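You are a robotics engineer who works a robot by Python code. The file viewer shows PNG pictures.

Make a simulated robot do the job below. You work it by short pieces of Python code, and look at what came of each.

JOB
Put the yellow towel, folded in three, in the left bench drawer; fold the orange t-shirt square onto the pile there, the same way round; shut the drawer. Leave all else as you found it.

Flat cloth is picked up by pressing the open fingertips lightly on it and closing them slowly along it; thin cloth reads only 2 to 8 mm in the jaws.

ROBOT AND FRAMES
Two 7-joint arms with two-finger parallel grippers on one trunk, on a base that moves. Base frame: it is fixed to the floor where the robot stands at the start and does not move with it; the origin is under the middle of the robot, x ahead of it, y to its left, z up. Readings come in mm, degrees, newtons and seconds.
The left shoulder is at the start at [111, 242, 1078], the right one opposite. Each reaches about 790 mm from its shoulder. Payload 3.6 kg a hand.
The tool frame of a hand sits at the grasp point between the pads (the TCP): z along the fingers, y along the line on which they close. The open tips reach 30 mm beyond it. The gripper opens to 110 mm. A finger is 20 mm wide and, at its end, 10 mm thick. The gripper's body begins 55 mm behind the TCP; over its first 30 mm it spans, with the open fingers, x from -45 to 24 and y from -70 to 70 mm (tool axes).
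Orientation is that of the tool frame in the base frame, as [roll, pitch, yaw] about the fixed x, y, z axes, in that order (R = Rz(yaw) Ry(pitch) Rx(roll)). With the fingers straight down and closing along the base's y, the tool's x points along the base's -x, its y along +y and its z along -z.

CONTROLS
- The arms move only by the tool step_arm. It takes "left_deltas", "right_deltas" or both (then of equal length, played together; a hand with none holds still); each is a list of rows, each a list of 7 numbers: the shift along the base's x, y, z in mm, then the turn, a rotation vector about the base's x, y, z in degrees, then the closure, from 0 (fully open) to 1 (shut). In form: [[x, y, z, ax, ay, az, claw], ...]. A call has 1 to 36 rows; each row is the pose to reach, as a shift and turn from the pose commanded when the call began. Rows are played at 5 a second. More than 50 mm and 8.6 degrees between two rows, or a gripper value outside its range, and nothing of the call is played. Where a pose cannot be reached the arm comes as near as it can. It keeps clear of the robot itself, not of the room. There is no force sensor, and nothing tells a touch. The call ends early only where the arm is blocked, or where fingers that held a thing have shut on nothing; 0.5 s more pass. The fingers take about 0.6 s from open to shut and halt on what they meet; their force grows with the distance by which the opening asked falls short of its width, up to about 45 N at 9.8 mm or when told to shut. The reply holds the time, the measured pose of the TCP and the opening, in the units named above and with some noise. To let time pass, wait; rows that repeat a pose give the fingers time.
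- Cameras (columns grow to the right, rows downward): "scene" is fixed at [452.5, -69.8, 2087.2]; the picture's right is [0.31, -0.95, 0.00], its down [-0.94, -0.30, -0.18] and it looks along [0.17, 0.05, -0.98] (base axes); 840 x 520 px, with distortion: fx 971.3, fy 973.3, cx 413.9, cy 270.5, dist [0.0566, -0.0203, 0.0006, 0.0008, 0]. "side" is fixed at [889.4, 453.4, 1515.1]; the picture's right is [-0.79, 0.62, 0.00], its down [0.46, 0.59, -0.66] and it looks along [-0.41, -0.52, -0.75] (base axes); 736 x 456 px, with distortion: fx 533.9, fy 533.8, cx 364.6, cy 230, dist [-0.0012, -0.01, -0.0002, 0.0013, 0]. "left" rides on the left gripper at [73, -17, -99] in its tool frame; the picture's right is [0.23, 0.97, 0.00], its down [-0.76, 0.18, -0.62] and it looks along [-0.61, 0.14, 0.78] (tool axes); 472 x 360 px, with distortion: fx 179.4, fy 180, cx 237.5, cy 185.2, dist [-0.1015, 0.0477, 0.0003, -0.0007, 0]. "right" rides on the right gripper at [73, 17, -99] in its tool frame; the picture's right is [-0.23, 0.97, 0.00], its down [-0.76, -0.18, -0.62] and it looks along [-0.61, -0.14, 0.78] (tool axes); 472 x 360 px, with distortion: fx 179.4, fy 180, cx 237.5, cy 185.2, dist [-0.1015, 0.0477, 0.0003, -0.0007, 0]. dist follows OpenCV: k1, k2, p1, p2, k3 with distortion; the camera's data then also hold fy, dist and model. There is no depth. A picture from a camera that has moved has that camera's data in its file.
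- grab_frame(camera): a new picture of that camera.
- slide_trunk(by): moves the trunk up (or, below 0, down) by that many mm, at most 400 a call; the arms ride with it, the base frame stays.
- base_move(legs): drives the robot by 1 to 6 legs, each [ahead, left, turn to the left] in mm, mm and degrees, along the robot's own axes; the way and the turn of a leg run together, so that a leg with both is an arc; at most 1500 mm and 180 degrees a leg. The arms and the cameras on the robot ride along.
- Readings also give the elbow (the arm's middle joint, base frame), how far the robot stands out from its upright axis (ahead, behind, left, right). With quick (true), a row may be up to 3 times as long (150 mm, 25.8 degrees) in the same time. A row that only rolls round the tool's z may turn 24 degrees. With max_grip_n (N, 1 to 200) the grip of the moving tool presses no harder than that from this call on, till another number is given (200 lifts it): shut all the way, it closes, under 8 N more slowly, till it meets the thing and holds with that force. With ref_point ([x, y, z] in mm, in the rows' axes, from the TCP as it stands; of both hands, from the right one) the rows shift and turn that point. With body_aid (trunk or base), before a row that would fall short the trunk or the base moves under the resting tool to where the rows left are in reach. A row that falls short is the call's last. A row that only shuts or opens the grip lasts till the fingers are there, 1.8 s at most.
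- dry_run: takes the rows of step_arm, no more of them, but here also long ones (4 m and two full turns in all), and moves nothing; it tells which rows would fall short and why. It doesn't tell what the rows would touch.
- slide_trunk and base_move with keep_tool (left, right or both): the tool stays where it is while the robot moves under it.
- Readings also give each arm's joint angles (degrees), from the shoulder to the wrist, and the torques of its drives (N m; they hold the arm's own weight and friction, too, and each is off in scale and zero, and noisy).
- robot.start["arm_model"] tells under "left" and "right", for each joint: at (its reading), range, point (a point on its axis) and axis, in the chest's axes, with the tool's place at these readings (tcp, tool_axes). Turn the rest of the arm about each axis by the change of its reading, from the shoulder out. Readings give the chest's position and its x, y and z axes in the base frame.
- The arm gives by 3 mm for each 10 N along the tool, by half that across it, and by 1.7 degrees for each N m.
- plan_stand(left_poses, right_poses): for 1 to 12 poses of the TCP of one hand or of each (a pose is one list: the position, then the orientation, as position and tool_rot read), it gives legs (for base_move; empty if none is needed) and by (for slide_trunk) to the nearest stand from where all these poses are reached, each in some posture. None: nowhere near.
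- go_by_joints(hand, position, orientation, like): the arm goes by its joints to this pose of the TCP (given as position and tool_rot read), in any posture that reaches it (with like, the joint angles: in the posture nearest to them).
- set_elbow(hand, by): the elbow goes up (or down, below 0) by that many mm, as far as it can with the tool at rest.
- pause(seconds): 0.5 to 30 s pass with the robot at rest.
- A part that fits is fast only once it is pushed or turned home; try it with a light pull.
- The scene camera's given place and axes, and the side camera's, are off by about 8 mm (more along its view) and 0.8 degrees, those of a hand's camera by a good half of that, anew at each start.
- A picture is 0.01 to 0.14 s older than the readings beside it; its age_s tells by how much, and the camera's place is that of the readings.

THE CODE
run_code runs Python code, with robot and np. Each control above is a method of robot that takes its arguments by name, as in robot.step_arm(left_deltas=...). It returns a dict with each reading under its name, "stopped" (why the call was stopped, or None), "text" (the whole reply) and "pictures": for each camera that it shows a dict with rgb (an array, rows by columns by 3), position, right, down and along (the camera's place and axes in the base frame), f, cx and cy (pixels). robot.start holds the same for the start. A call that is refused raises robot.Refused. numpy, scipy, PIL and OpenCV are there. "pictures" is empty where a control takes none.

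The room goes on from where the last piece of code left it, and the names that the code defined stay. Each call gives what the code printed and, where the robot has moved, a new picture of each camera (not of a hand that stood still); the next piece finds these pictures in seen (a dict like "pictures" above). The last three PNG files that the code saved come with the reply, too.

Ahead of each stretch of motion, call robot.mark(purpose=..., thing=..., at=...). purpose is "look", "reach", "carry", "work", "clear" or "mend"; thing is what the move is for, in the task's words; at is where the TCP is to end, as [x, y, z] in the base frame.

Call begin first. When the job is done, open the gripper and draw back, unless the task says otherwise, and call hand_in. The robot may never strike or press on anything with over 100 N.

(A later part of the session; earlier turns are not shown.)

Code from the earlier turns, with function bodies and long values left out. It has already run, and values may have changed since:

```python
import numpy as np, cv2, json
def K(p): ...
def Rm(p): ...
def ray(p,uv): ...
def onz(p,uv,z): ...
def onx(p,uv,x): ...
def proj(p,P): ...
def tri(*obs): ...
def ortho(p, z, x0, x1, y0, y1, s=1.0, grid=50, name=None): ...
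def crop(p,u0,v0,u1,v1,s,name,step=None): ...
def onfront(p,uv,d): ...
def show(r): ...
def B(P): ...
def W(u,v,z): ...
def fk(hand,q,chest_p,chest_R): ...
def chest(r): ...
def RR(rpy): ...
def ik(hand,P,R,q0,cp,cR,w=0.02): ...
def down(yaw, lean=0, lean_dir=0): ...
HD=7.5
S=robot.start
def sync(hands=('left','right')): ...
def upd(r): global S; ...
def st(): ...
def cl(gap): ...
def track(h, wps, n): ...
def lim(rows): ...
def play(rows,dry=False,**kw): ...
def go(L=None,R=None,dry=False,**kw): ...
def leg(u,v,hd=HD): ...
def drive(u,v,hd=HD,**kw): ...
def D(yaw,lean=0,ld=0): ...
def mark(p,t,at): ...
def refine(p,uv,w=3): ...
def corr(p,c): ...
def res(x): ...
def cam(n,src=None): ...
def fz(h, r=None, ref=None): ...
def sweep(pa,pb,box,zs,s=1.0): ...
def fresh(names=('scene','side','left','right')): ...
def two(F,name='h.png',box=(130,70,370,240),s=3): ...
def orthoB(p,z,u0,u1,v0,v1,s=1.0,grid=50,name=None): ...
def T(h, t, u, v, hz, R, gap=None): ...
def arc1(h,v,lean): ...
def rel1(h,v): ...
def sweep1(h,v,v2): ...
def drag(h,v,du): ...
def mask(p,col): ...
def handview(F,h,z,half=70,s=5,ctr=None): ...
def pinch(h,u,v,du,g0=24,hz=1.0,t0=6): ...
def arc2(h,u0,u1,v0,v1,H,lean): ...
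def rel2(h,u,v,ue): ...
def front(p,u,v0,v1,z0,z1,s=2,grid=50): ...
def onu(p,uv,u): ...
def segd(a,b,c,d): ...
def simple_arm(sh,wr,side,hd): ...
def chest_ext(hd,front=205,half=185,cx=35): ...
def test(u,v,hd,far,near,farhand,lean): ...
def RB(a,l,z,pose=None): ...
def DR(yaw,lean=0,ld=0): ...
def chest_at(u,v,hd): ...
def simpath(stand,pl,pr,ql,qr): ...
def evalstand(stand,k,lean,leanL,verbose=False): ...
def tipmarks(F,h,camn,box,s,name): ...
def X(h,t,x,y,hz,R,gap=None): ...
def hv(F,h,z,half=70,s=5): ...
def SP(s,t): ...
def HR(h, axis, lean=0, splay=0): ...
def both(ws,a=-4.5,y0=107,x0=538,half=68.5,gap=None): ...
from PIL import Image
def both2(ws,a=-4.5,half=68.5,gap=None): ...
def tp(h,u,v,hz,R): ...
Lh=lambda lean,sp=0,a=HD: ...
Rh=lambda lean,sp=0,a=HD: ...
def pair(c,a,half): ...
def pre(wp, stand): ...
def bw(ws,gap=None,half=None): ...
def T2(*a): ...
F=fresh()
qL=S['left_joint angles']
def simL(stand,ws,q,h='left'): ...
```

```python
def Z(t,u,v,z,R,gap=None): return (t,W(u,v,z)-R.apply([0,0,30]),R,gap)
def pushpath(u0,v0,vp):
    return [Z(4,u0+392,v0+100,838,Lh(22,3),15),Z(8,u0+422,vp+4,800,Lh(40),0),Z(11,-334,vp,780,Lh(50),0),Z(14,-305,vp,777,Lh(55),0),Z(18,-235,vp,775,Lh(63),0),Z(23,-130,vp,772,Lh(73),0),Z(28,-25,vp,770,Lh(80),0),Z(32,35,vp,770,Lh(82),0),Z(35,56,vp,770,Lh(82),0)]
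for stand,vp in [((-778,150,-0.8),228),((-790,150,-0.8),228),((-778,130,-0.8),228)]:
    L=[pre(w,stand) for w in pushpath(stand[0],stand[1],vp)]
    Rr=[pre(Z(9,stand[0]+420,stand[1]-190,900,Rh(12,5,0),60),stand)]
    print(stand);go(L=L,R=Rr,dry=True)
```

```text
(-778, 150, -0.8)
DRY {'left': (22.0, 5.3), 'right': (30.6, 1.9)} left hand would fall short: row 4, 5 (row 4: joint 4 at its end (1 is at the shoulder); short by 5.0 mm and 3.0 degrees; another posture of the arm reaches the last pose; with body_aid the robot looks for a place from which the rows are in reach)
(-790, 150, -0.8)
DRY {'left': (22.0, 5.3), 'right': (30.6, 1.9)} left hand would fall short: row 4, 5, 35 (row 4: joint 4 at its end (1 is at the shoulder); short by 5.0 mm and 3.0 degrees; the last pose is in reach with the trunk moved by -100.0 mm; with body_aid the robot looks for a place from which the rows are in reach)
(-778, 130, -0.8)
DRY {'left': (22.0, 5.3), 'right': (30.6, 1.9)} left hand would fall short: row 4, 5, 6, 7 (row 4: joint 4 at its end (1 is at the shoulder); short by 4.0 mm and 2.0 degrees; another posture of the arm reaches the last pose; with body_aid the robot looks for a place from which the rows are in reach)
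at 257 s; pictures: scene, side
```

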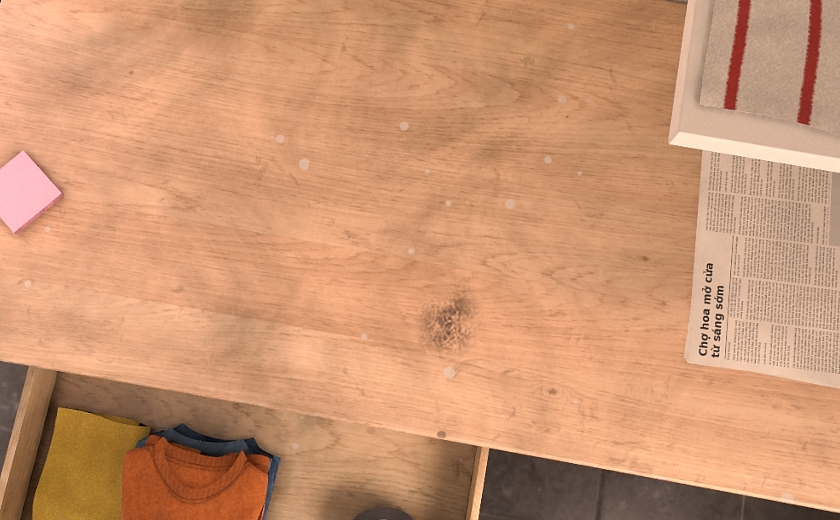

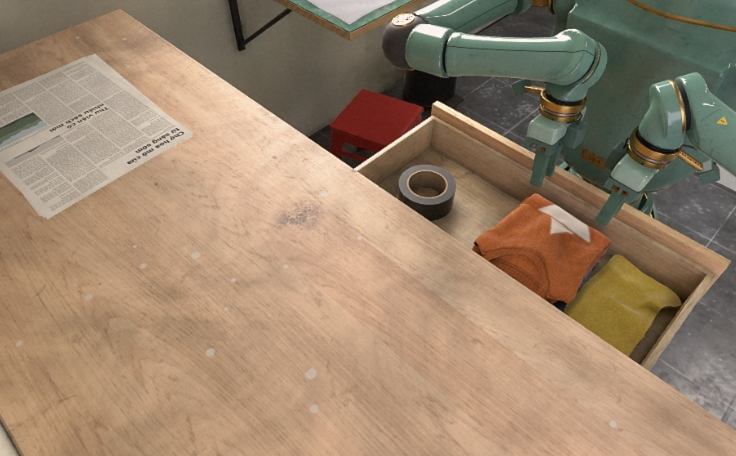

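```python
def pushpath(u0,v0,vp):
    return [Z(4,u0+402,v0+90,832,Lh(19,3),15),Z(8,u0+428,vp,798,Lh(37),0),Z(11,-334,vp,780,Lh(49),0),Z(14,-305,vp,777,Lh(55),0),Z(18,-235,vp,775,Lh(63),0),Z(23,-130,vp,772,Lh(73),0),Z(28,-25,vp,770,Lh(80),0),Z(32,35,vp,770,Lh(82),0),Z(35,58,vp,770,Lh(82),0)]
for stand,vp in [((-775,150,-0.8),226),((-772,150,-0.8),226)]:
    L=[pre(w,stand) for w in pushpath(stand[0],stand[1],vp)]
    Rr=[pre(Z(9,stand[0]+420,stand[1]-190,900,Rh(12,5,0),60),stand)]
    print(stand);go(L=L,R=Rr,dry=True)
```

```text
(-775, 150, -0.8)
DRY {'left': (22.0, 4.8), 'right': (30.6, 1.9)} every row is in reach
(-772, 150, -0.8)
DRY {'left': (22.0, 4.8), 'right': (30.6, 1.9)} every row is in reach
at 257 s; pictures: scene, side
```

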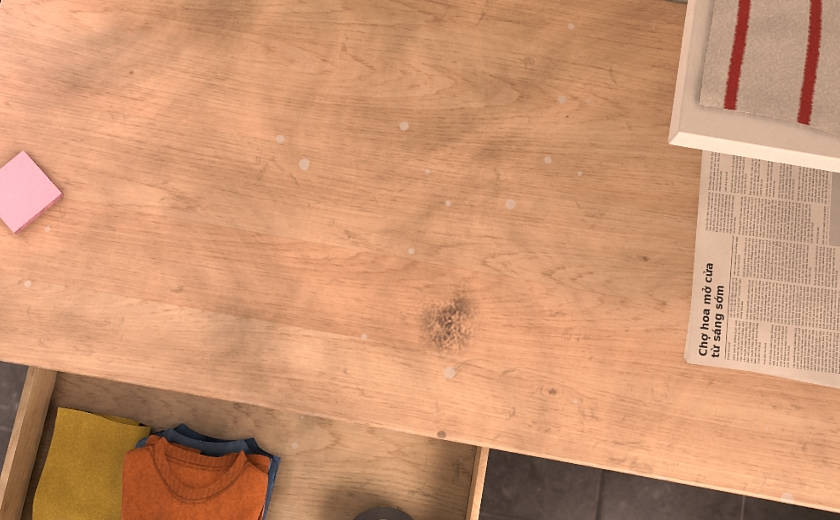

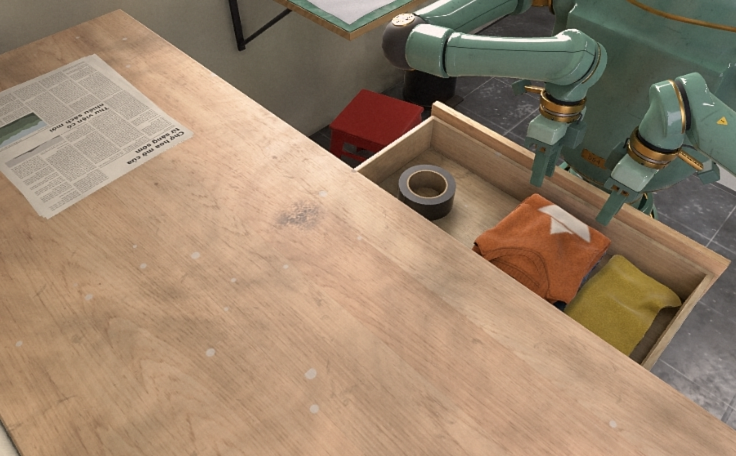

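```python
mark('reach','left bench drawer',W(-357,226,800))
drive(-773,150.1,HD-0.8)
st()
F0=fresh()
crop(F0['side'],380,90,736,380,3,'sd0.png')
u0,v0=B([*S['robot x, y, heading'][:2],0])[0][:2]
pp=pushpath(u0,v0,226)
if go(L=pp[:3],R=[Z(9,u0+420,v0-190,900,Rh(12,5,0),60)]):
    mark('work','left bench drawer',W(22,226,774))
    go(L=[Z(3,-308,226,777,Lh(54),0),Z(8,-235,226,775,Lh(63),0),Z(14,-130,226,772,Lh(73),0),Z(20,-30,226,770,Lh(80),0),Z(25,22,226,770,Lh(82),0)])
st();S2=dict(S)
F=fresh()
Image.fromarray(F['left']['rgb']).resize((944,720),Image.BICUBIC).save('l.png')
```

```text
t 258.9 stopped None base [-330.9, 50.1, 6.7] uv [-774.6  152.5] chest [-237.7, 64.0, 1080.9]
left uvz [-408.6  263.3  891.2] err [0. 0. 0.] rot [174.1, 4.7, 99.2] gap 29.9 
   q [99.3, 38.9, -83.4, 140.8, 119.5, -112.6, 50.9] tau [11.21, 0.04, 6.06, -0.16, 0.1, -0.03, -0.2] elb [-396.8  564.6 1054. ]
right uvz [-403.6  133.2  889.5] err [0. 0. 0.] rot [-174.2, 5.1, -79.9] gap 30.1 
   q [93.5, 18.1, -79.5, 127.8, -143.7, 122.1, 151.7] tau [14.24, -0.06, 6.57, 0.44, -0.04, -0.06, -0.08] elb [-367.2 -162.4 1021.1]
t 266.6 stopped None base [-330.6, 50.1, 6.7] uv [-774.3  152.5] chest [-238.7, 63.6, 1081.3]
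left uvz [ -8.8 226.  774.4] err [-1.1 -0.2  0.2] rot [98.0, -0.2, 97.2] gap 0.0 
   q [88.5, 4.5, -123.3, 53.1, 6.1, -64.4, 57.7] tau [18.77, -1.05, 5.17, -1.46, -0.64, -0.87, -0.21] elb [-363.1  390.7  973. ]
right uvz [-361.5  -39.1  929.7] err [-0.4  0.2  0.5] rot [-167.9, 5.0, -88.7] gap 60.0 
   q [95.8, 53.9, -70.8, 138.5, -137.2, 119.1, 137.8] tau [11.69, 1.74, 5.75, -0.62, -0.22, -0.23, -0.05] elb [-464.8 -327.2 1052.9]
at 267 s; pictures: scene, right, left, side, sd0.png, l.png
```

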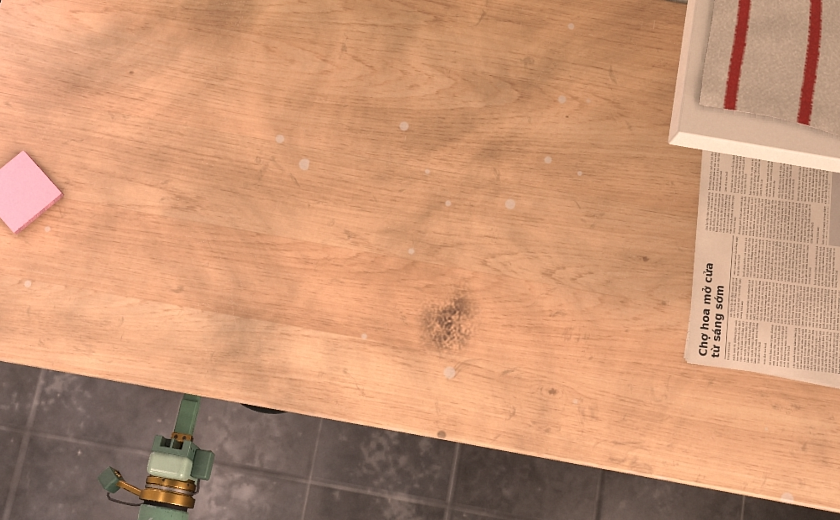

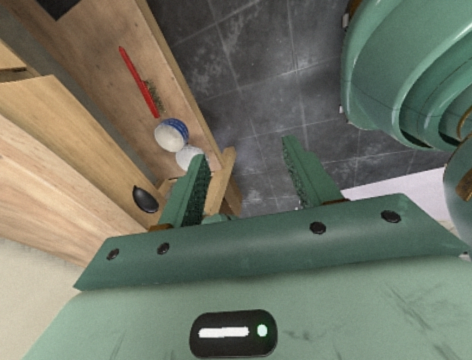

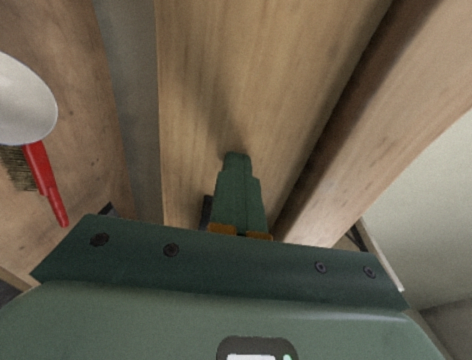

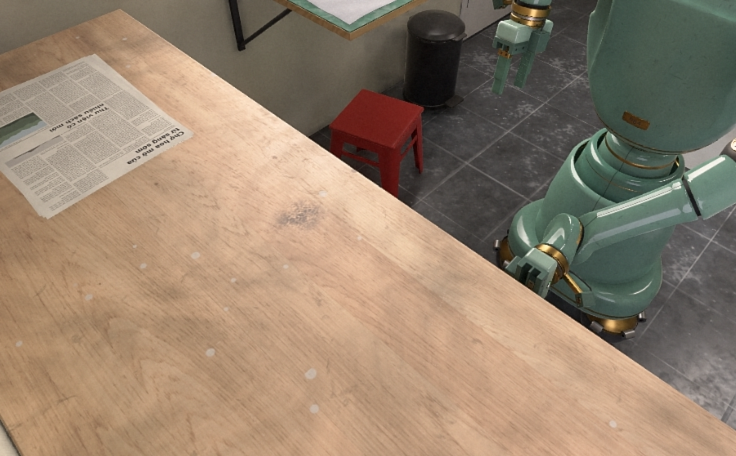

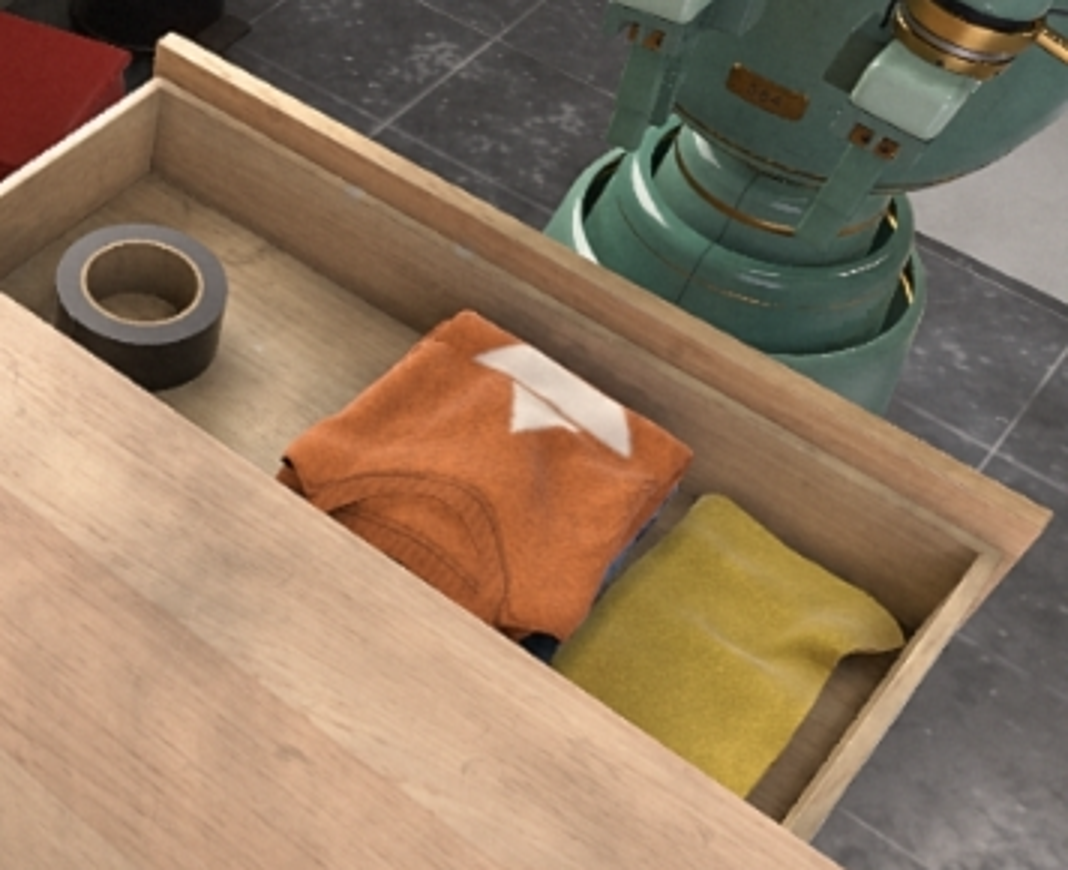

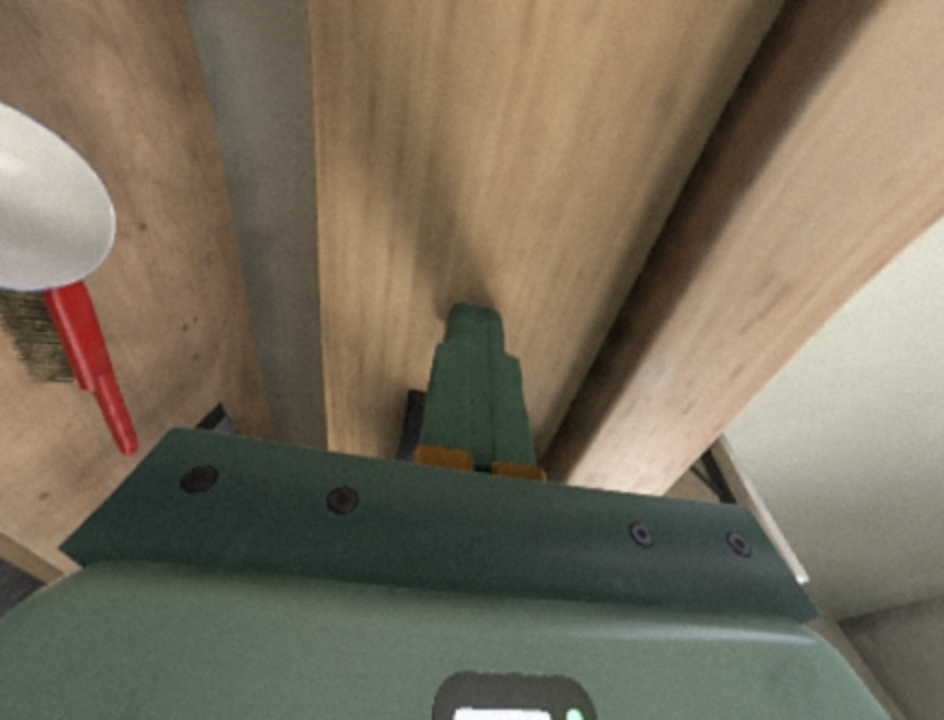

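```python
mark('work','left bench drawer',W(24,226,774))
go(L=[Z(4,44,226,770,Lh(82),0),Z(8,54,226,770,Lh(82),0)])
st();print(fz('left',ref=S2));S3=dict(S)
F=fresh()
crop(F['right'],0,0,260,260,4,'r.png')
```

```text
t 268.5 stopped None base [-330.6, 50.1, 6.7] uv [-774.3  152.5] chest [-238.2, 63.4, 1081.1]
left uvz [ 24.4 225.7 774.4] err [ 0.1 -0.2  0.2] rot [98.0, -0.2, 97.2] gap 0.0 
   q [85.1, -1.7, -122.0, 34.8, 0.7, -51.0, 55.1] tau [17.8, -1.51, 3.42, -2.11, -0.35, -0.68, -0.24] elb [-371.9  356.5  956. ]
right uvz [-361.2  -39.3  929.4] err [-0.1 -0.   0.2] rot [-168.0, 5.0, -88.7] gap 60.0 
   q [95.9, 53.9, -70.8, 138.5, -137.2, 119.1, 137.8] tau [11.66, 1.61, 5.79, -0.56, -0.22, -0.22, -0.06] elb [-464.8 -327.2 1052.9]
[-6.4  0.7  4.2]
at 269 s; pictures: scene, left, side, r.png
```

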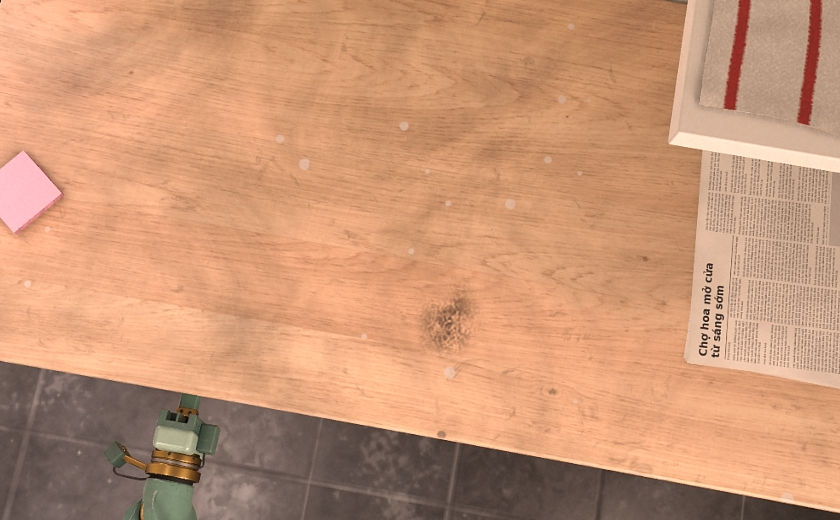

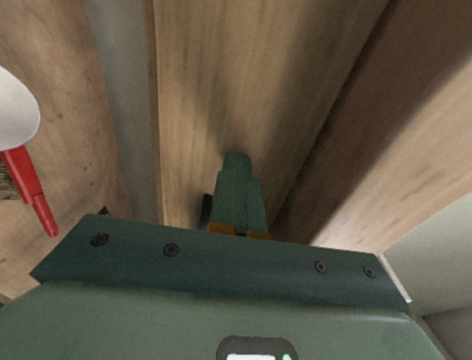

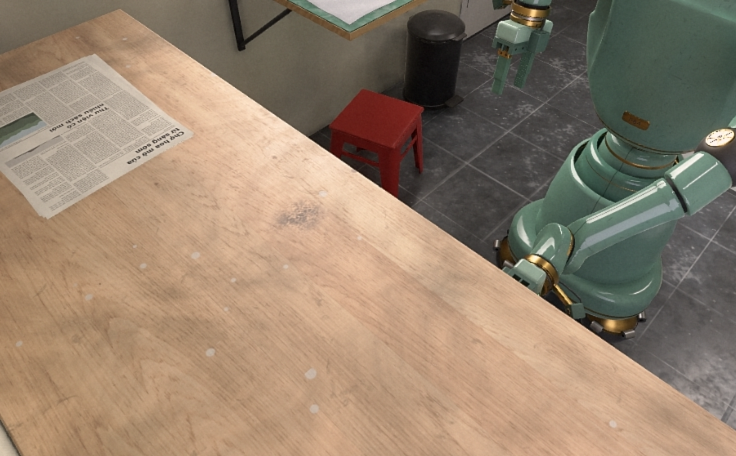

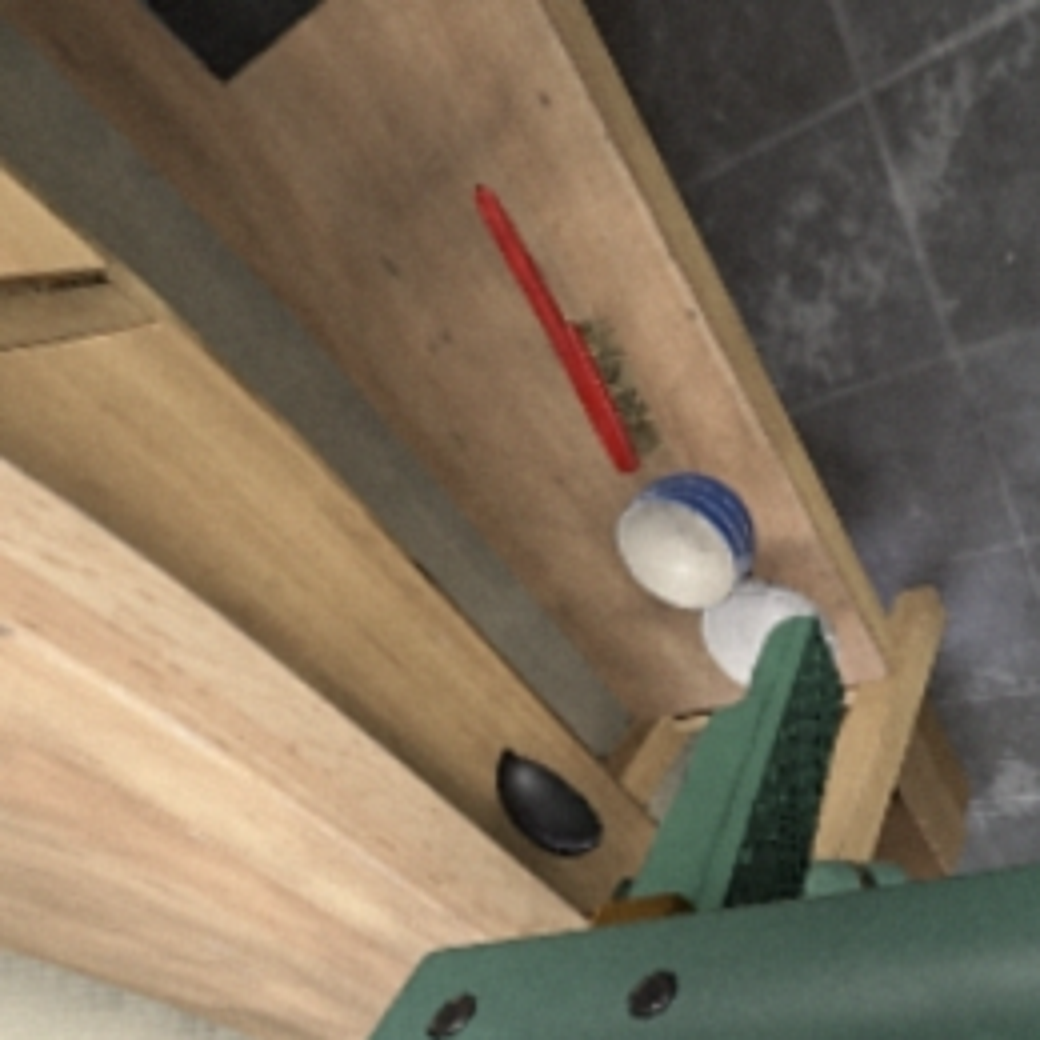

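```python
Fa=F
go(L=[Z(3,58,226,770,Lh(82),0)])
st();print(fz('left',ref=S3))
F=fresh()
a=np.array(Image.fromarray(Fa['right']['rgb']).crop((0,30,180,240)).resize((720,840),Image.BICUBIC));b=np.array(Image.fromarray(F['right']['rgb']).crop((0,30,180,240)).resize((720,840),Image.BICUBIC))
Image.fromarray(np.hstack([a,b])).save('r.png')
def cup(p):
    g=p['rgb'][180:220,118:158].astype(float).mean(2);w=np.clip(70-g,0,None);yy,xx=np.mgrid[180:220,118:158];m=(yy-xx*0.9<88)
    w=w*m;return (w*xx).sum()/w.sum(),(w*yy).sum()/w.sum()
print(cup(Fa['right']),cup(F['right']))
import cv2
A=cv2.cvtColor(Fa['right']['rgb'][:230,:170],cv2.COLOR_RGB2GRAY).astype(np.float32);Bq=cv2.cvtColor(F['right']['rgb'][:230,:170],cv2.COLOR_RGB2GRAY).astype(np.float32)
for nm,(x0,y0,x1,y1) in {'cup':(118,182,156,218),'seam':(2,55,50,100),'bowl':(140,100,168,150)}.items():
    wm=np.eye(2,3,dtype=np.float32)
    try:
        _,wm=cv2.findTransformECC(A[y0:y1,x0:x1],Bq[y0:y1,x0:x1],wm,cv2.MOTION_TRANSLATION,(3,100,1e-6),None,3);print(nm,wm[:,2])
    except Exception as e: print(nm,'fail')
```

```text
t 269.4 stopped None base [-330.7, 50.1, 6.8] uv [-774.4  152.5] chest [-238.9, 63.6, 1081.1]
left uvz [ 25.8 226.  774.6] err [-2.5 -0.4  0.4] rot [98.0, -0.2, 97.2] gap 0.0 
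   q [84.8, -2.5, -122.2, 33.0, 0.3, -49.8, 55.1] tau [19.26, -2.26, 3.51, -2.91, -0.49, -0.59, -0.19] elb [-373.3  352.6  955.1]
right uvz [-361.7  -38.9  929.6] err [-0.6  0.3  0.4] rot [-167.9, 5.0, -88.7] gap 60.0 
   q [95.9, 53.9, -70.8, 138.5, -137.2, 119.1, 137.8] tau [11.52, 1.44, 5.8, -0.7, -0.23, -0.2, -0.04] elb [-464.8 -327.2 1052.9]
[-8.5  1.5  1.3]
(np.float64(137.2539179153783), np.float64(201.54145194111896)) (np.float64(136.80594900849857), np.float64(201.50603522601304))
cup [-0.10815422 -0.19304737]
seam [ 0.03072314 -0.18024197]
bowl [-0.07761303 -0.2923208 ]
at 269 s; pictures: scene, side, r.png
```

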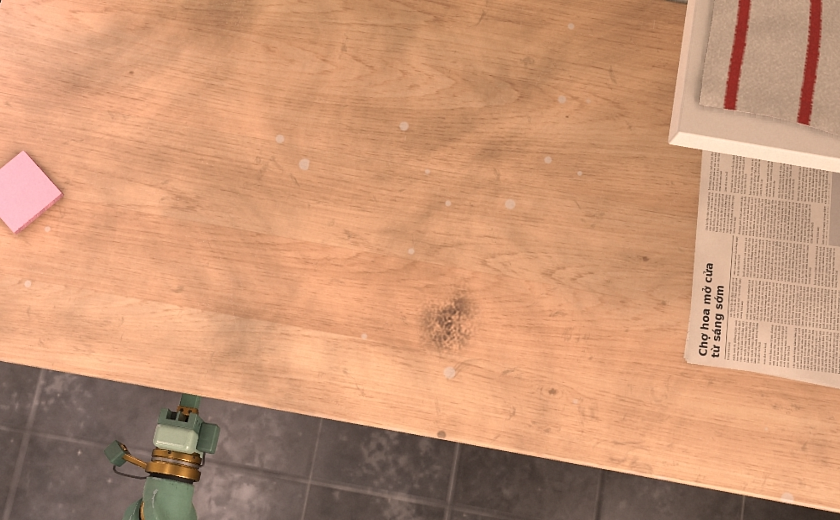

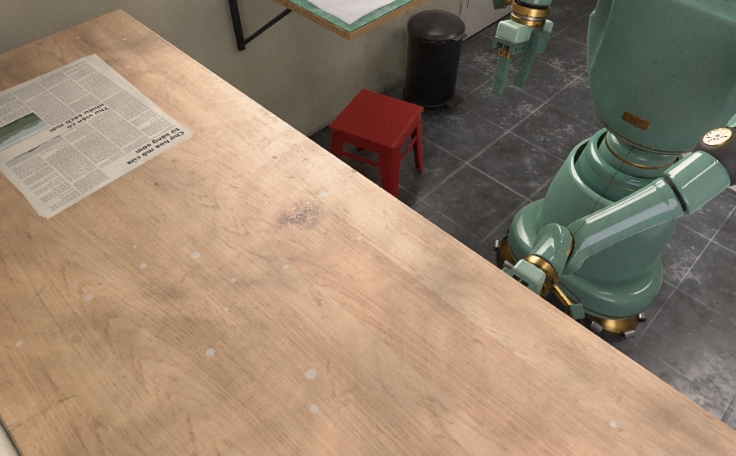

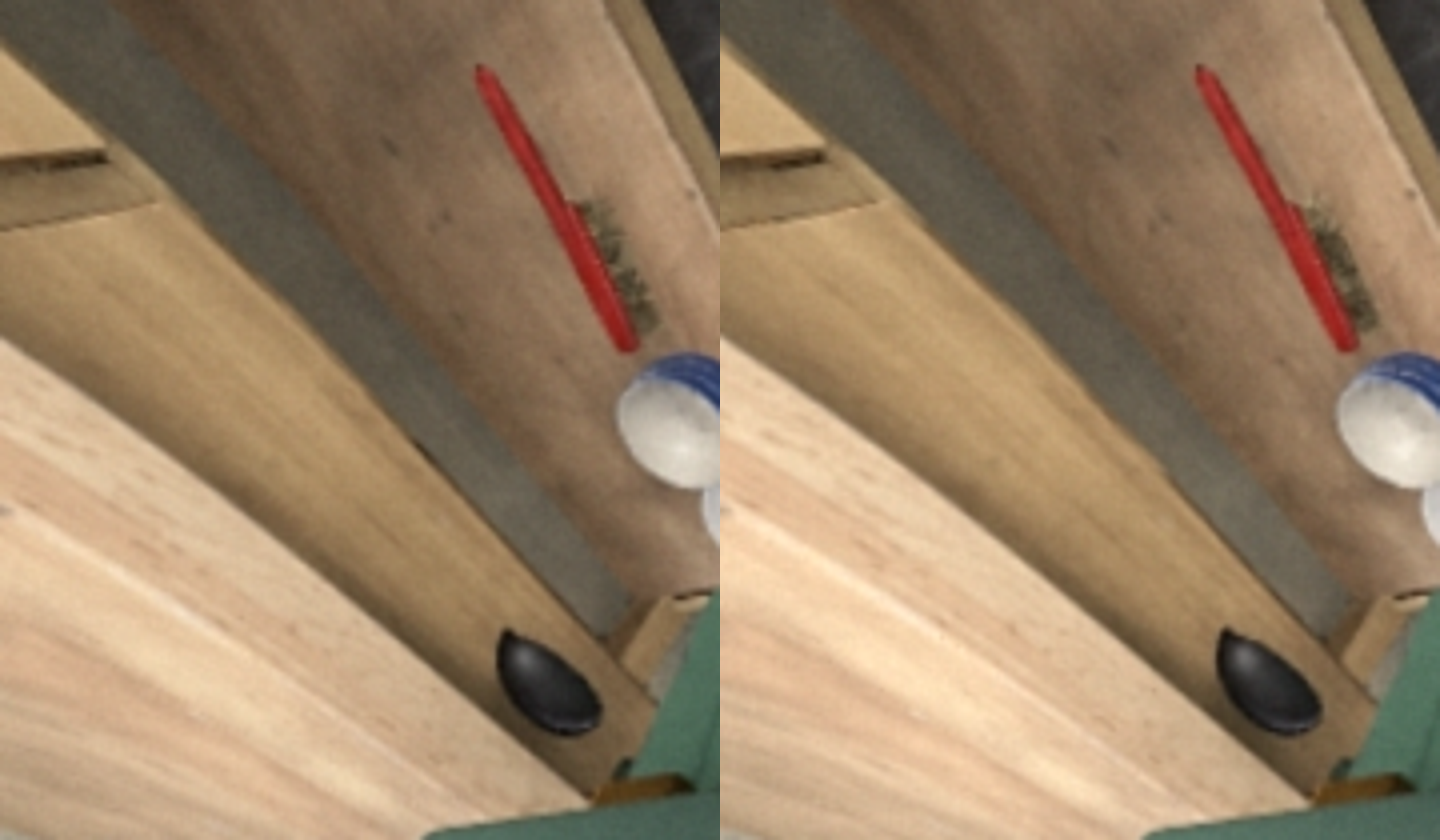

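```python
mark('clear','left bench drawer',W(-200,235,800))
go(L=[Z(3,25,226,771,Lh(82),0),Z(12,-170,235,792,Lh(76),70)])
st()
F=fresh()
Image.fromarray(F['left']['rgb']).resize((944,720),Image.BICUBIC).save('l.png')
A=cv2.cvtColor(Fa['right']['rgb'][:230,:170],cv2.COLOR_RGB2GRAY).astype(np.float32);Bq=cv2.cvtColor(F['right']['rgb'][:230,:170],cv2.COLOR_RGB2GRAY).astype(np.float32)
for nm,(x0,y0,x1,y1) in {'cup':(118,182,156,218),'seam':(2,55,50,100),'bowl':(140,100,168,150)}.items():
    wm=np.eye(2,3,dtype=np.float32)
    try:
        _,wm=cv2.findTransformECC(A[y0:y1,x0:x1],Bq[y0:y1,x0:x1],wm,cv2.MOTION_TRANSLATION,(3,100,1e-6),None,3);print(nm,wm[:,2])
    except Exception as e: print(nm,'fail')
s0=robot.start['pictures']
Image.fromarray(np.vstack([s0['scene']['rgb'],F['scene']['rgb']])).save('sc.png')
Image.fromarray(np.vstack([s0['side']['rgb'],F['side']['rgb']])).save('sd.png')
```

```text
t 272.2 stopped None base [-330.6, 50.1, 6.7] uv [-774.3  152.5] chest [-238.2, 63.6, 1080.7]
left uvz [-199.6  235.4  799.6] err [-0.5  0.3  0.3] rot [103.8, -0.2, 97.2] gap 69.4 
   q [82.6, 26.1, -110.4, 110.1, 17.8, -108.0, 54.1] tau [12.56, -0.71, 6.54, 2.27, -0.7, -0.74, -0.22] elb [-390.5  504.1  955. ]
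right uvz [-361.5  -39.6  929.7] err [-0.3 -0.3  0.5] rot [-168.0, 5.0, -88.7] gap 60.0 
   q [95.9, 54.0, -70.7, 138.5, -137.0, 119.2, 137.7] tau [11.95, 0.98, 5.59, -0.54, -0.25, -0.19, -0.04] elb [-464.8 -327.2 1052.9]
cup [-0.02265663 -0.1183082 ]
seam [0.62481344 0.34695533]
bowl [-0.14351323 -0.17695442]
at 272 s; pictures: scene, left, side, l.png, sc.png, sd.png
```

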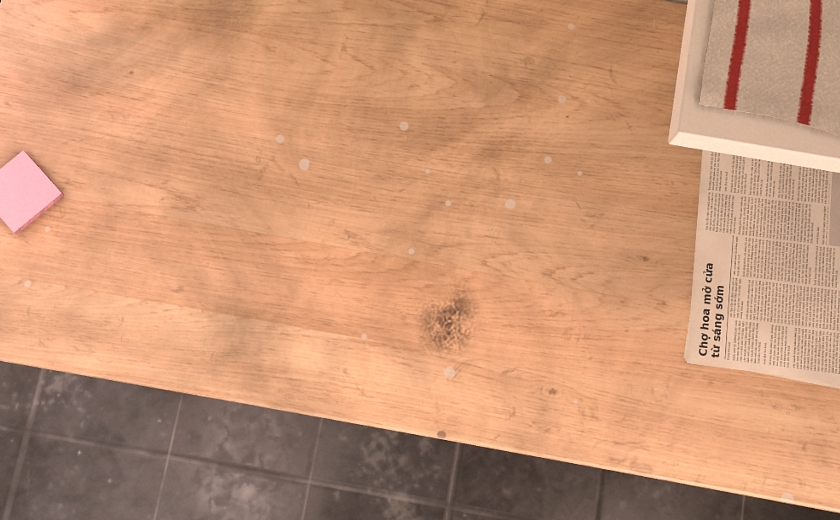

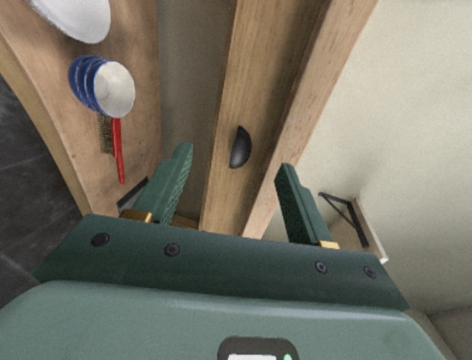

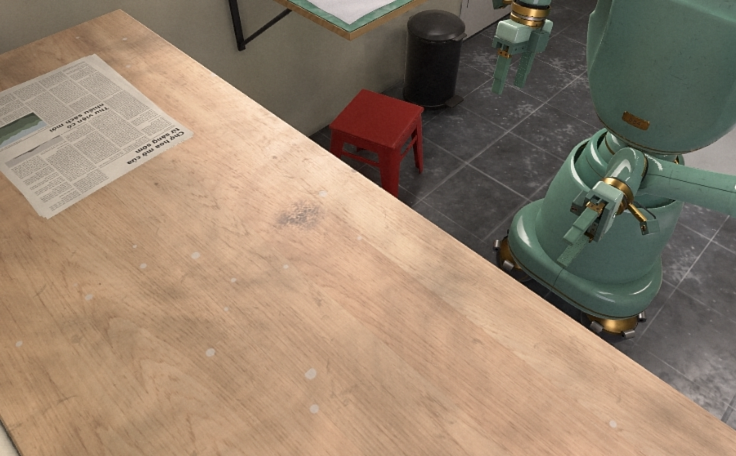

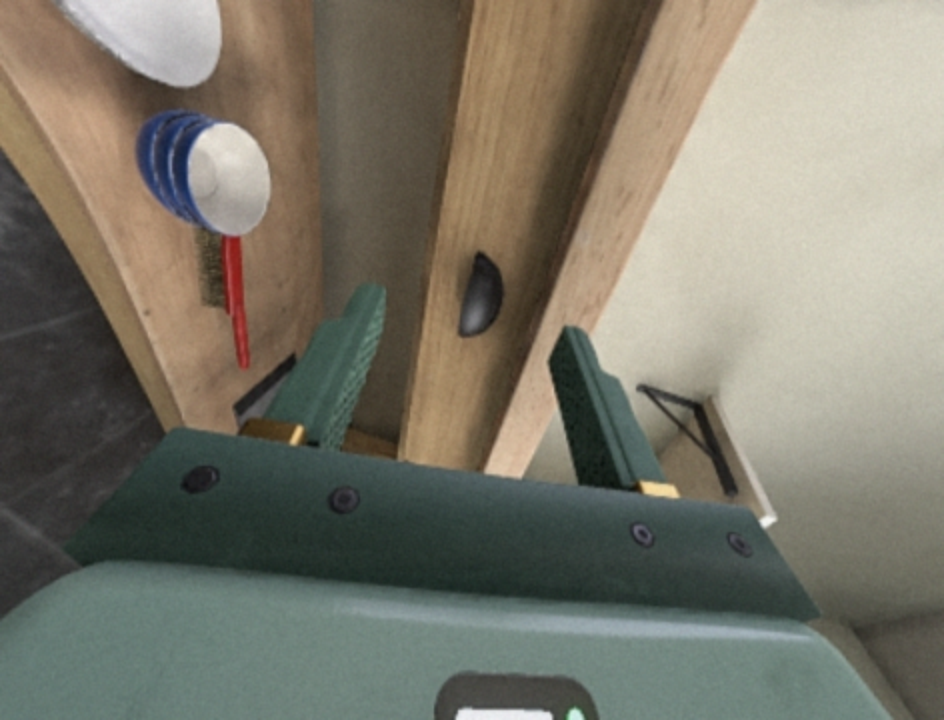

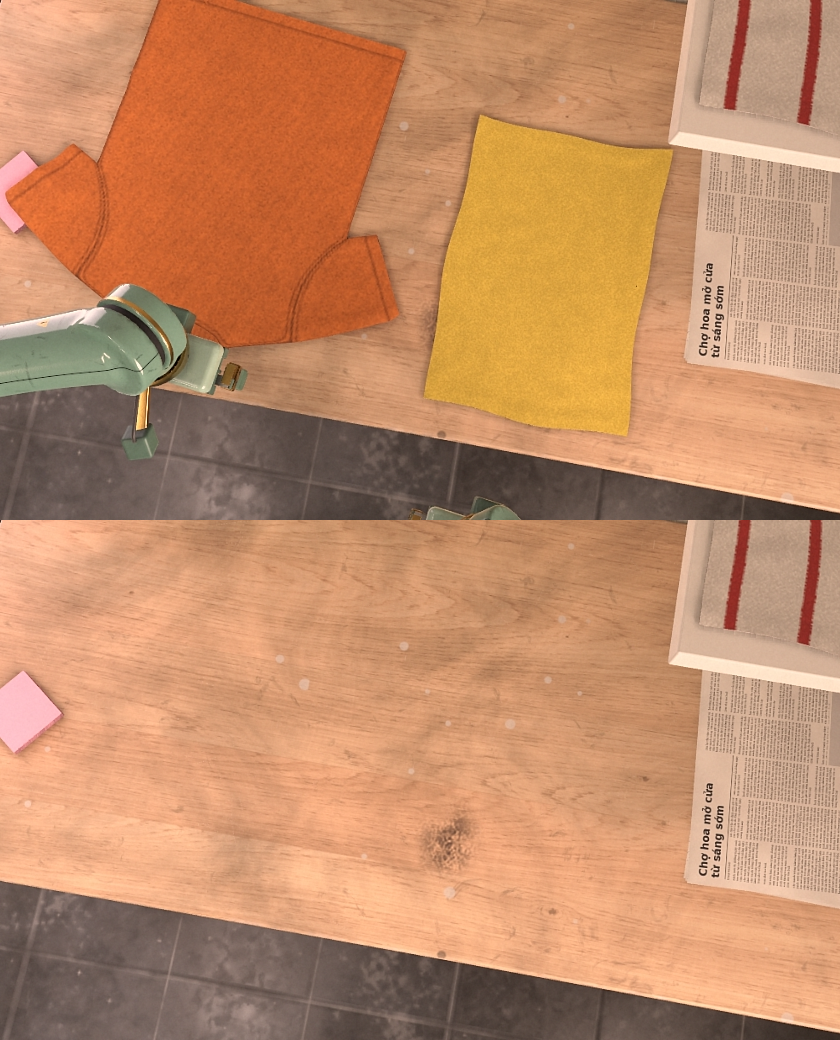

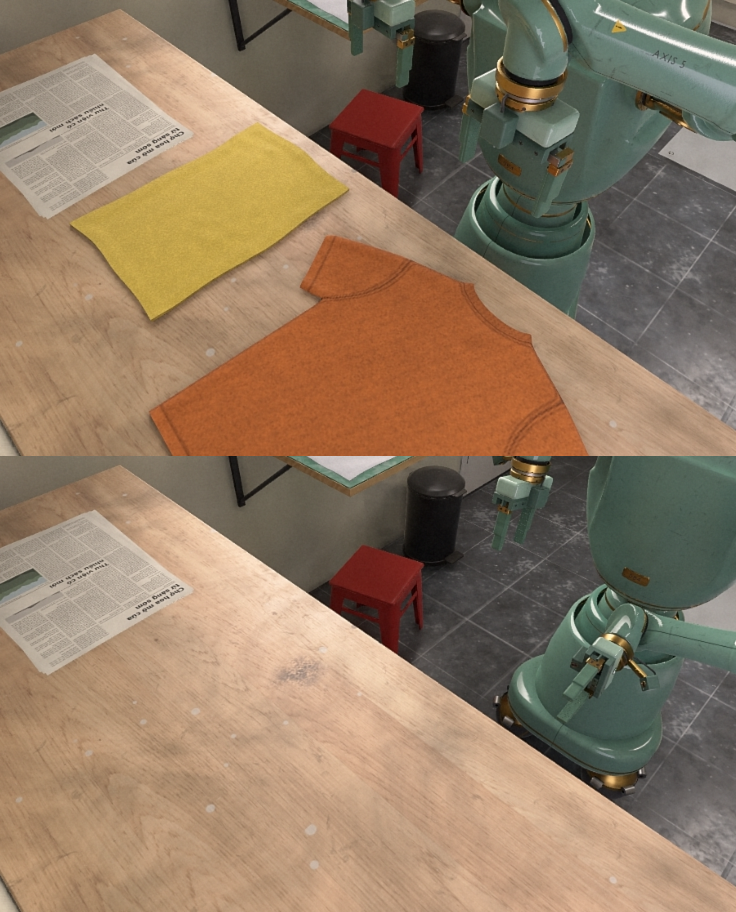

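Request:
hand_in()

```text
Handed in.
```

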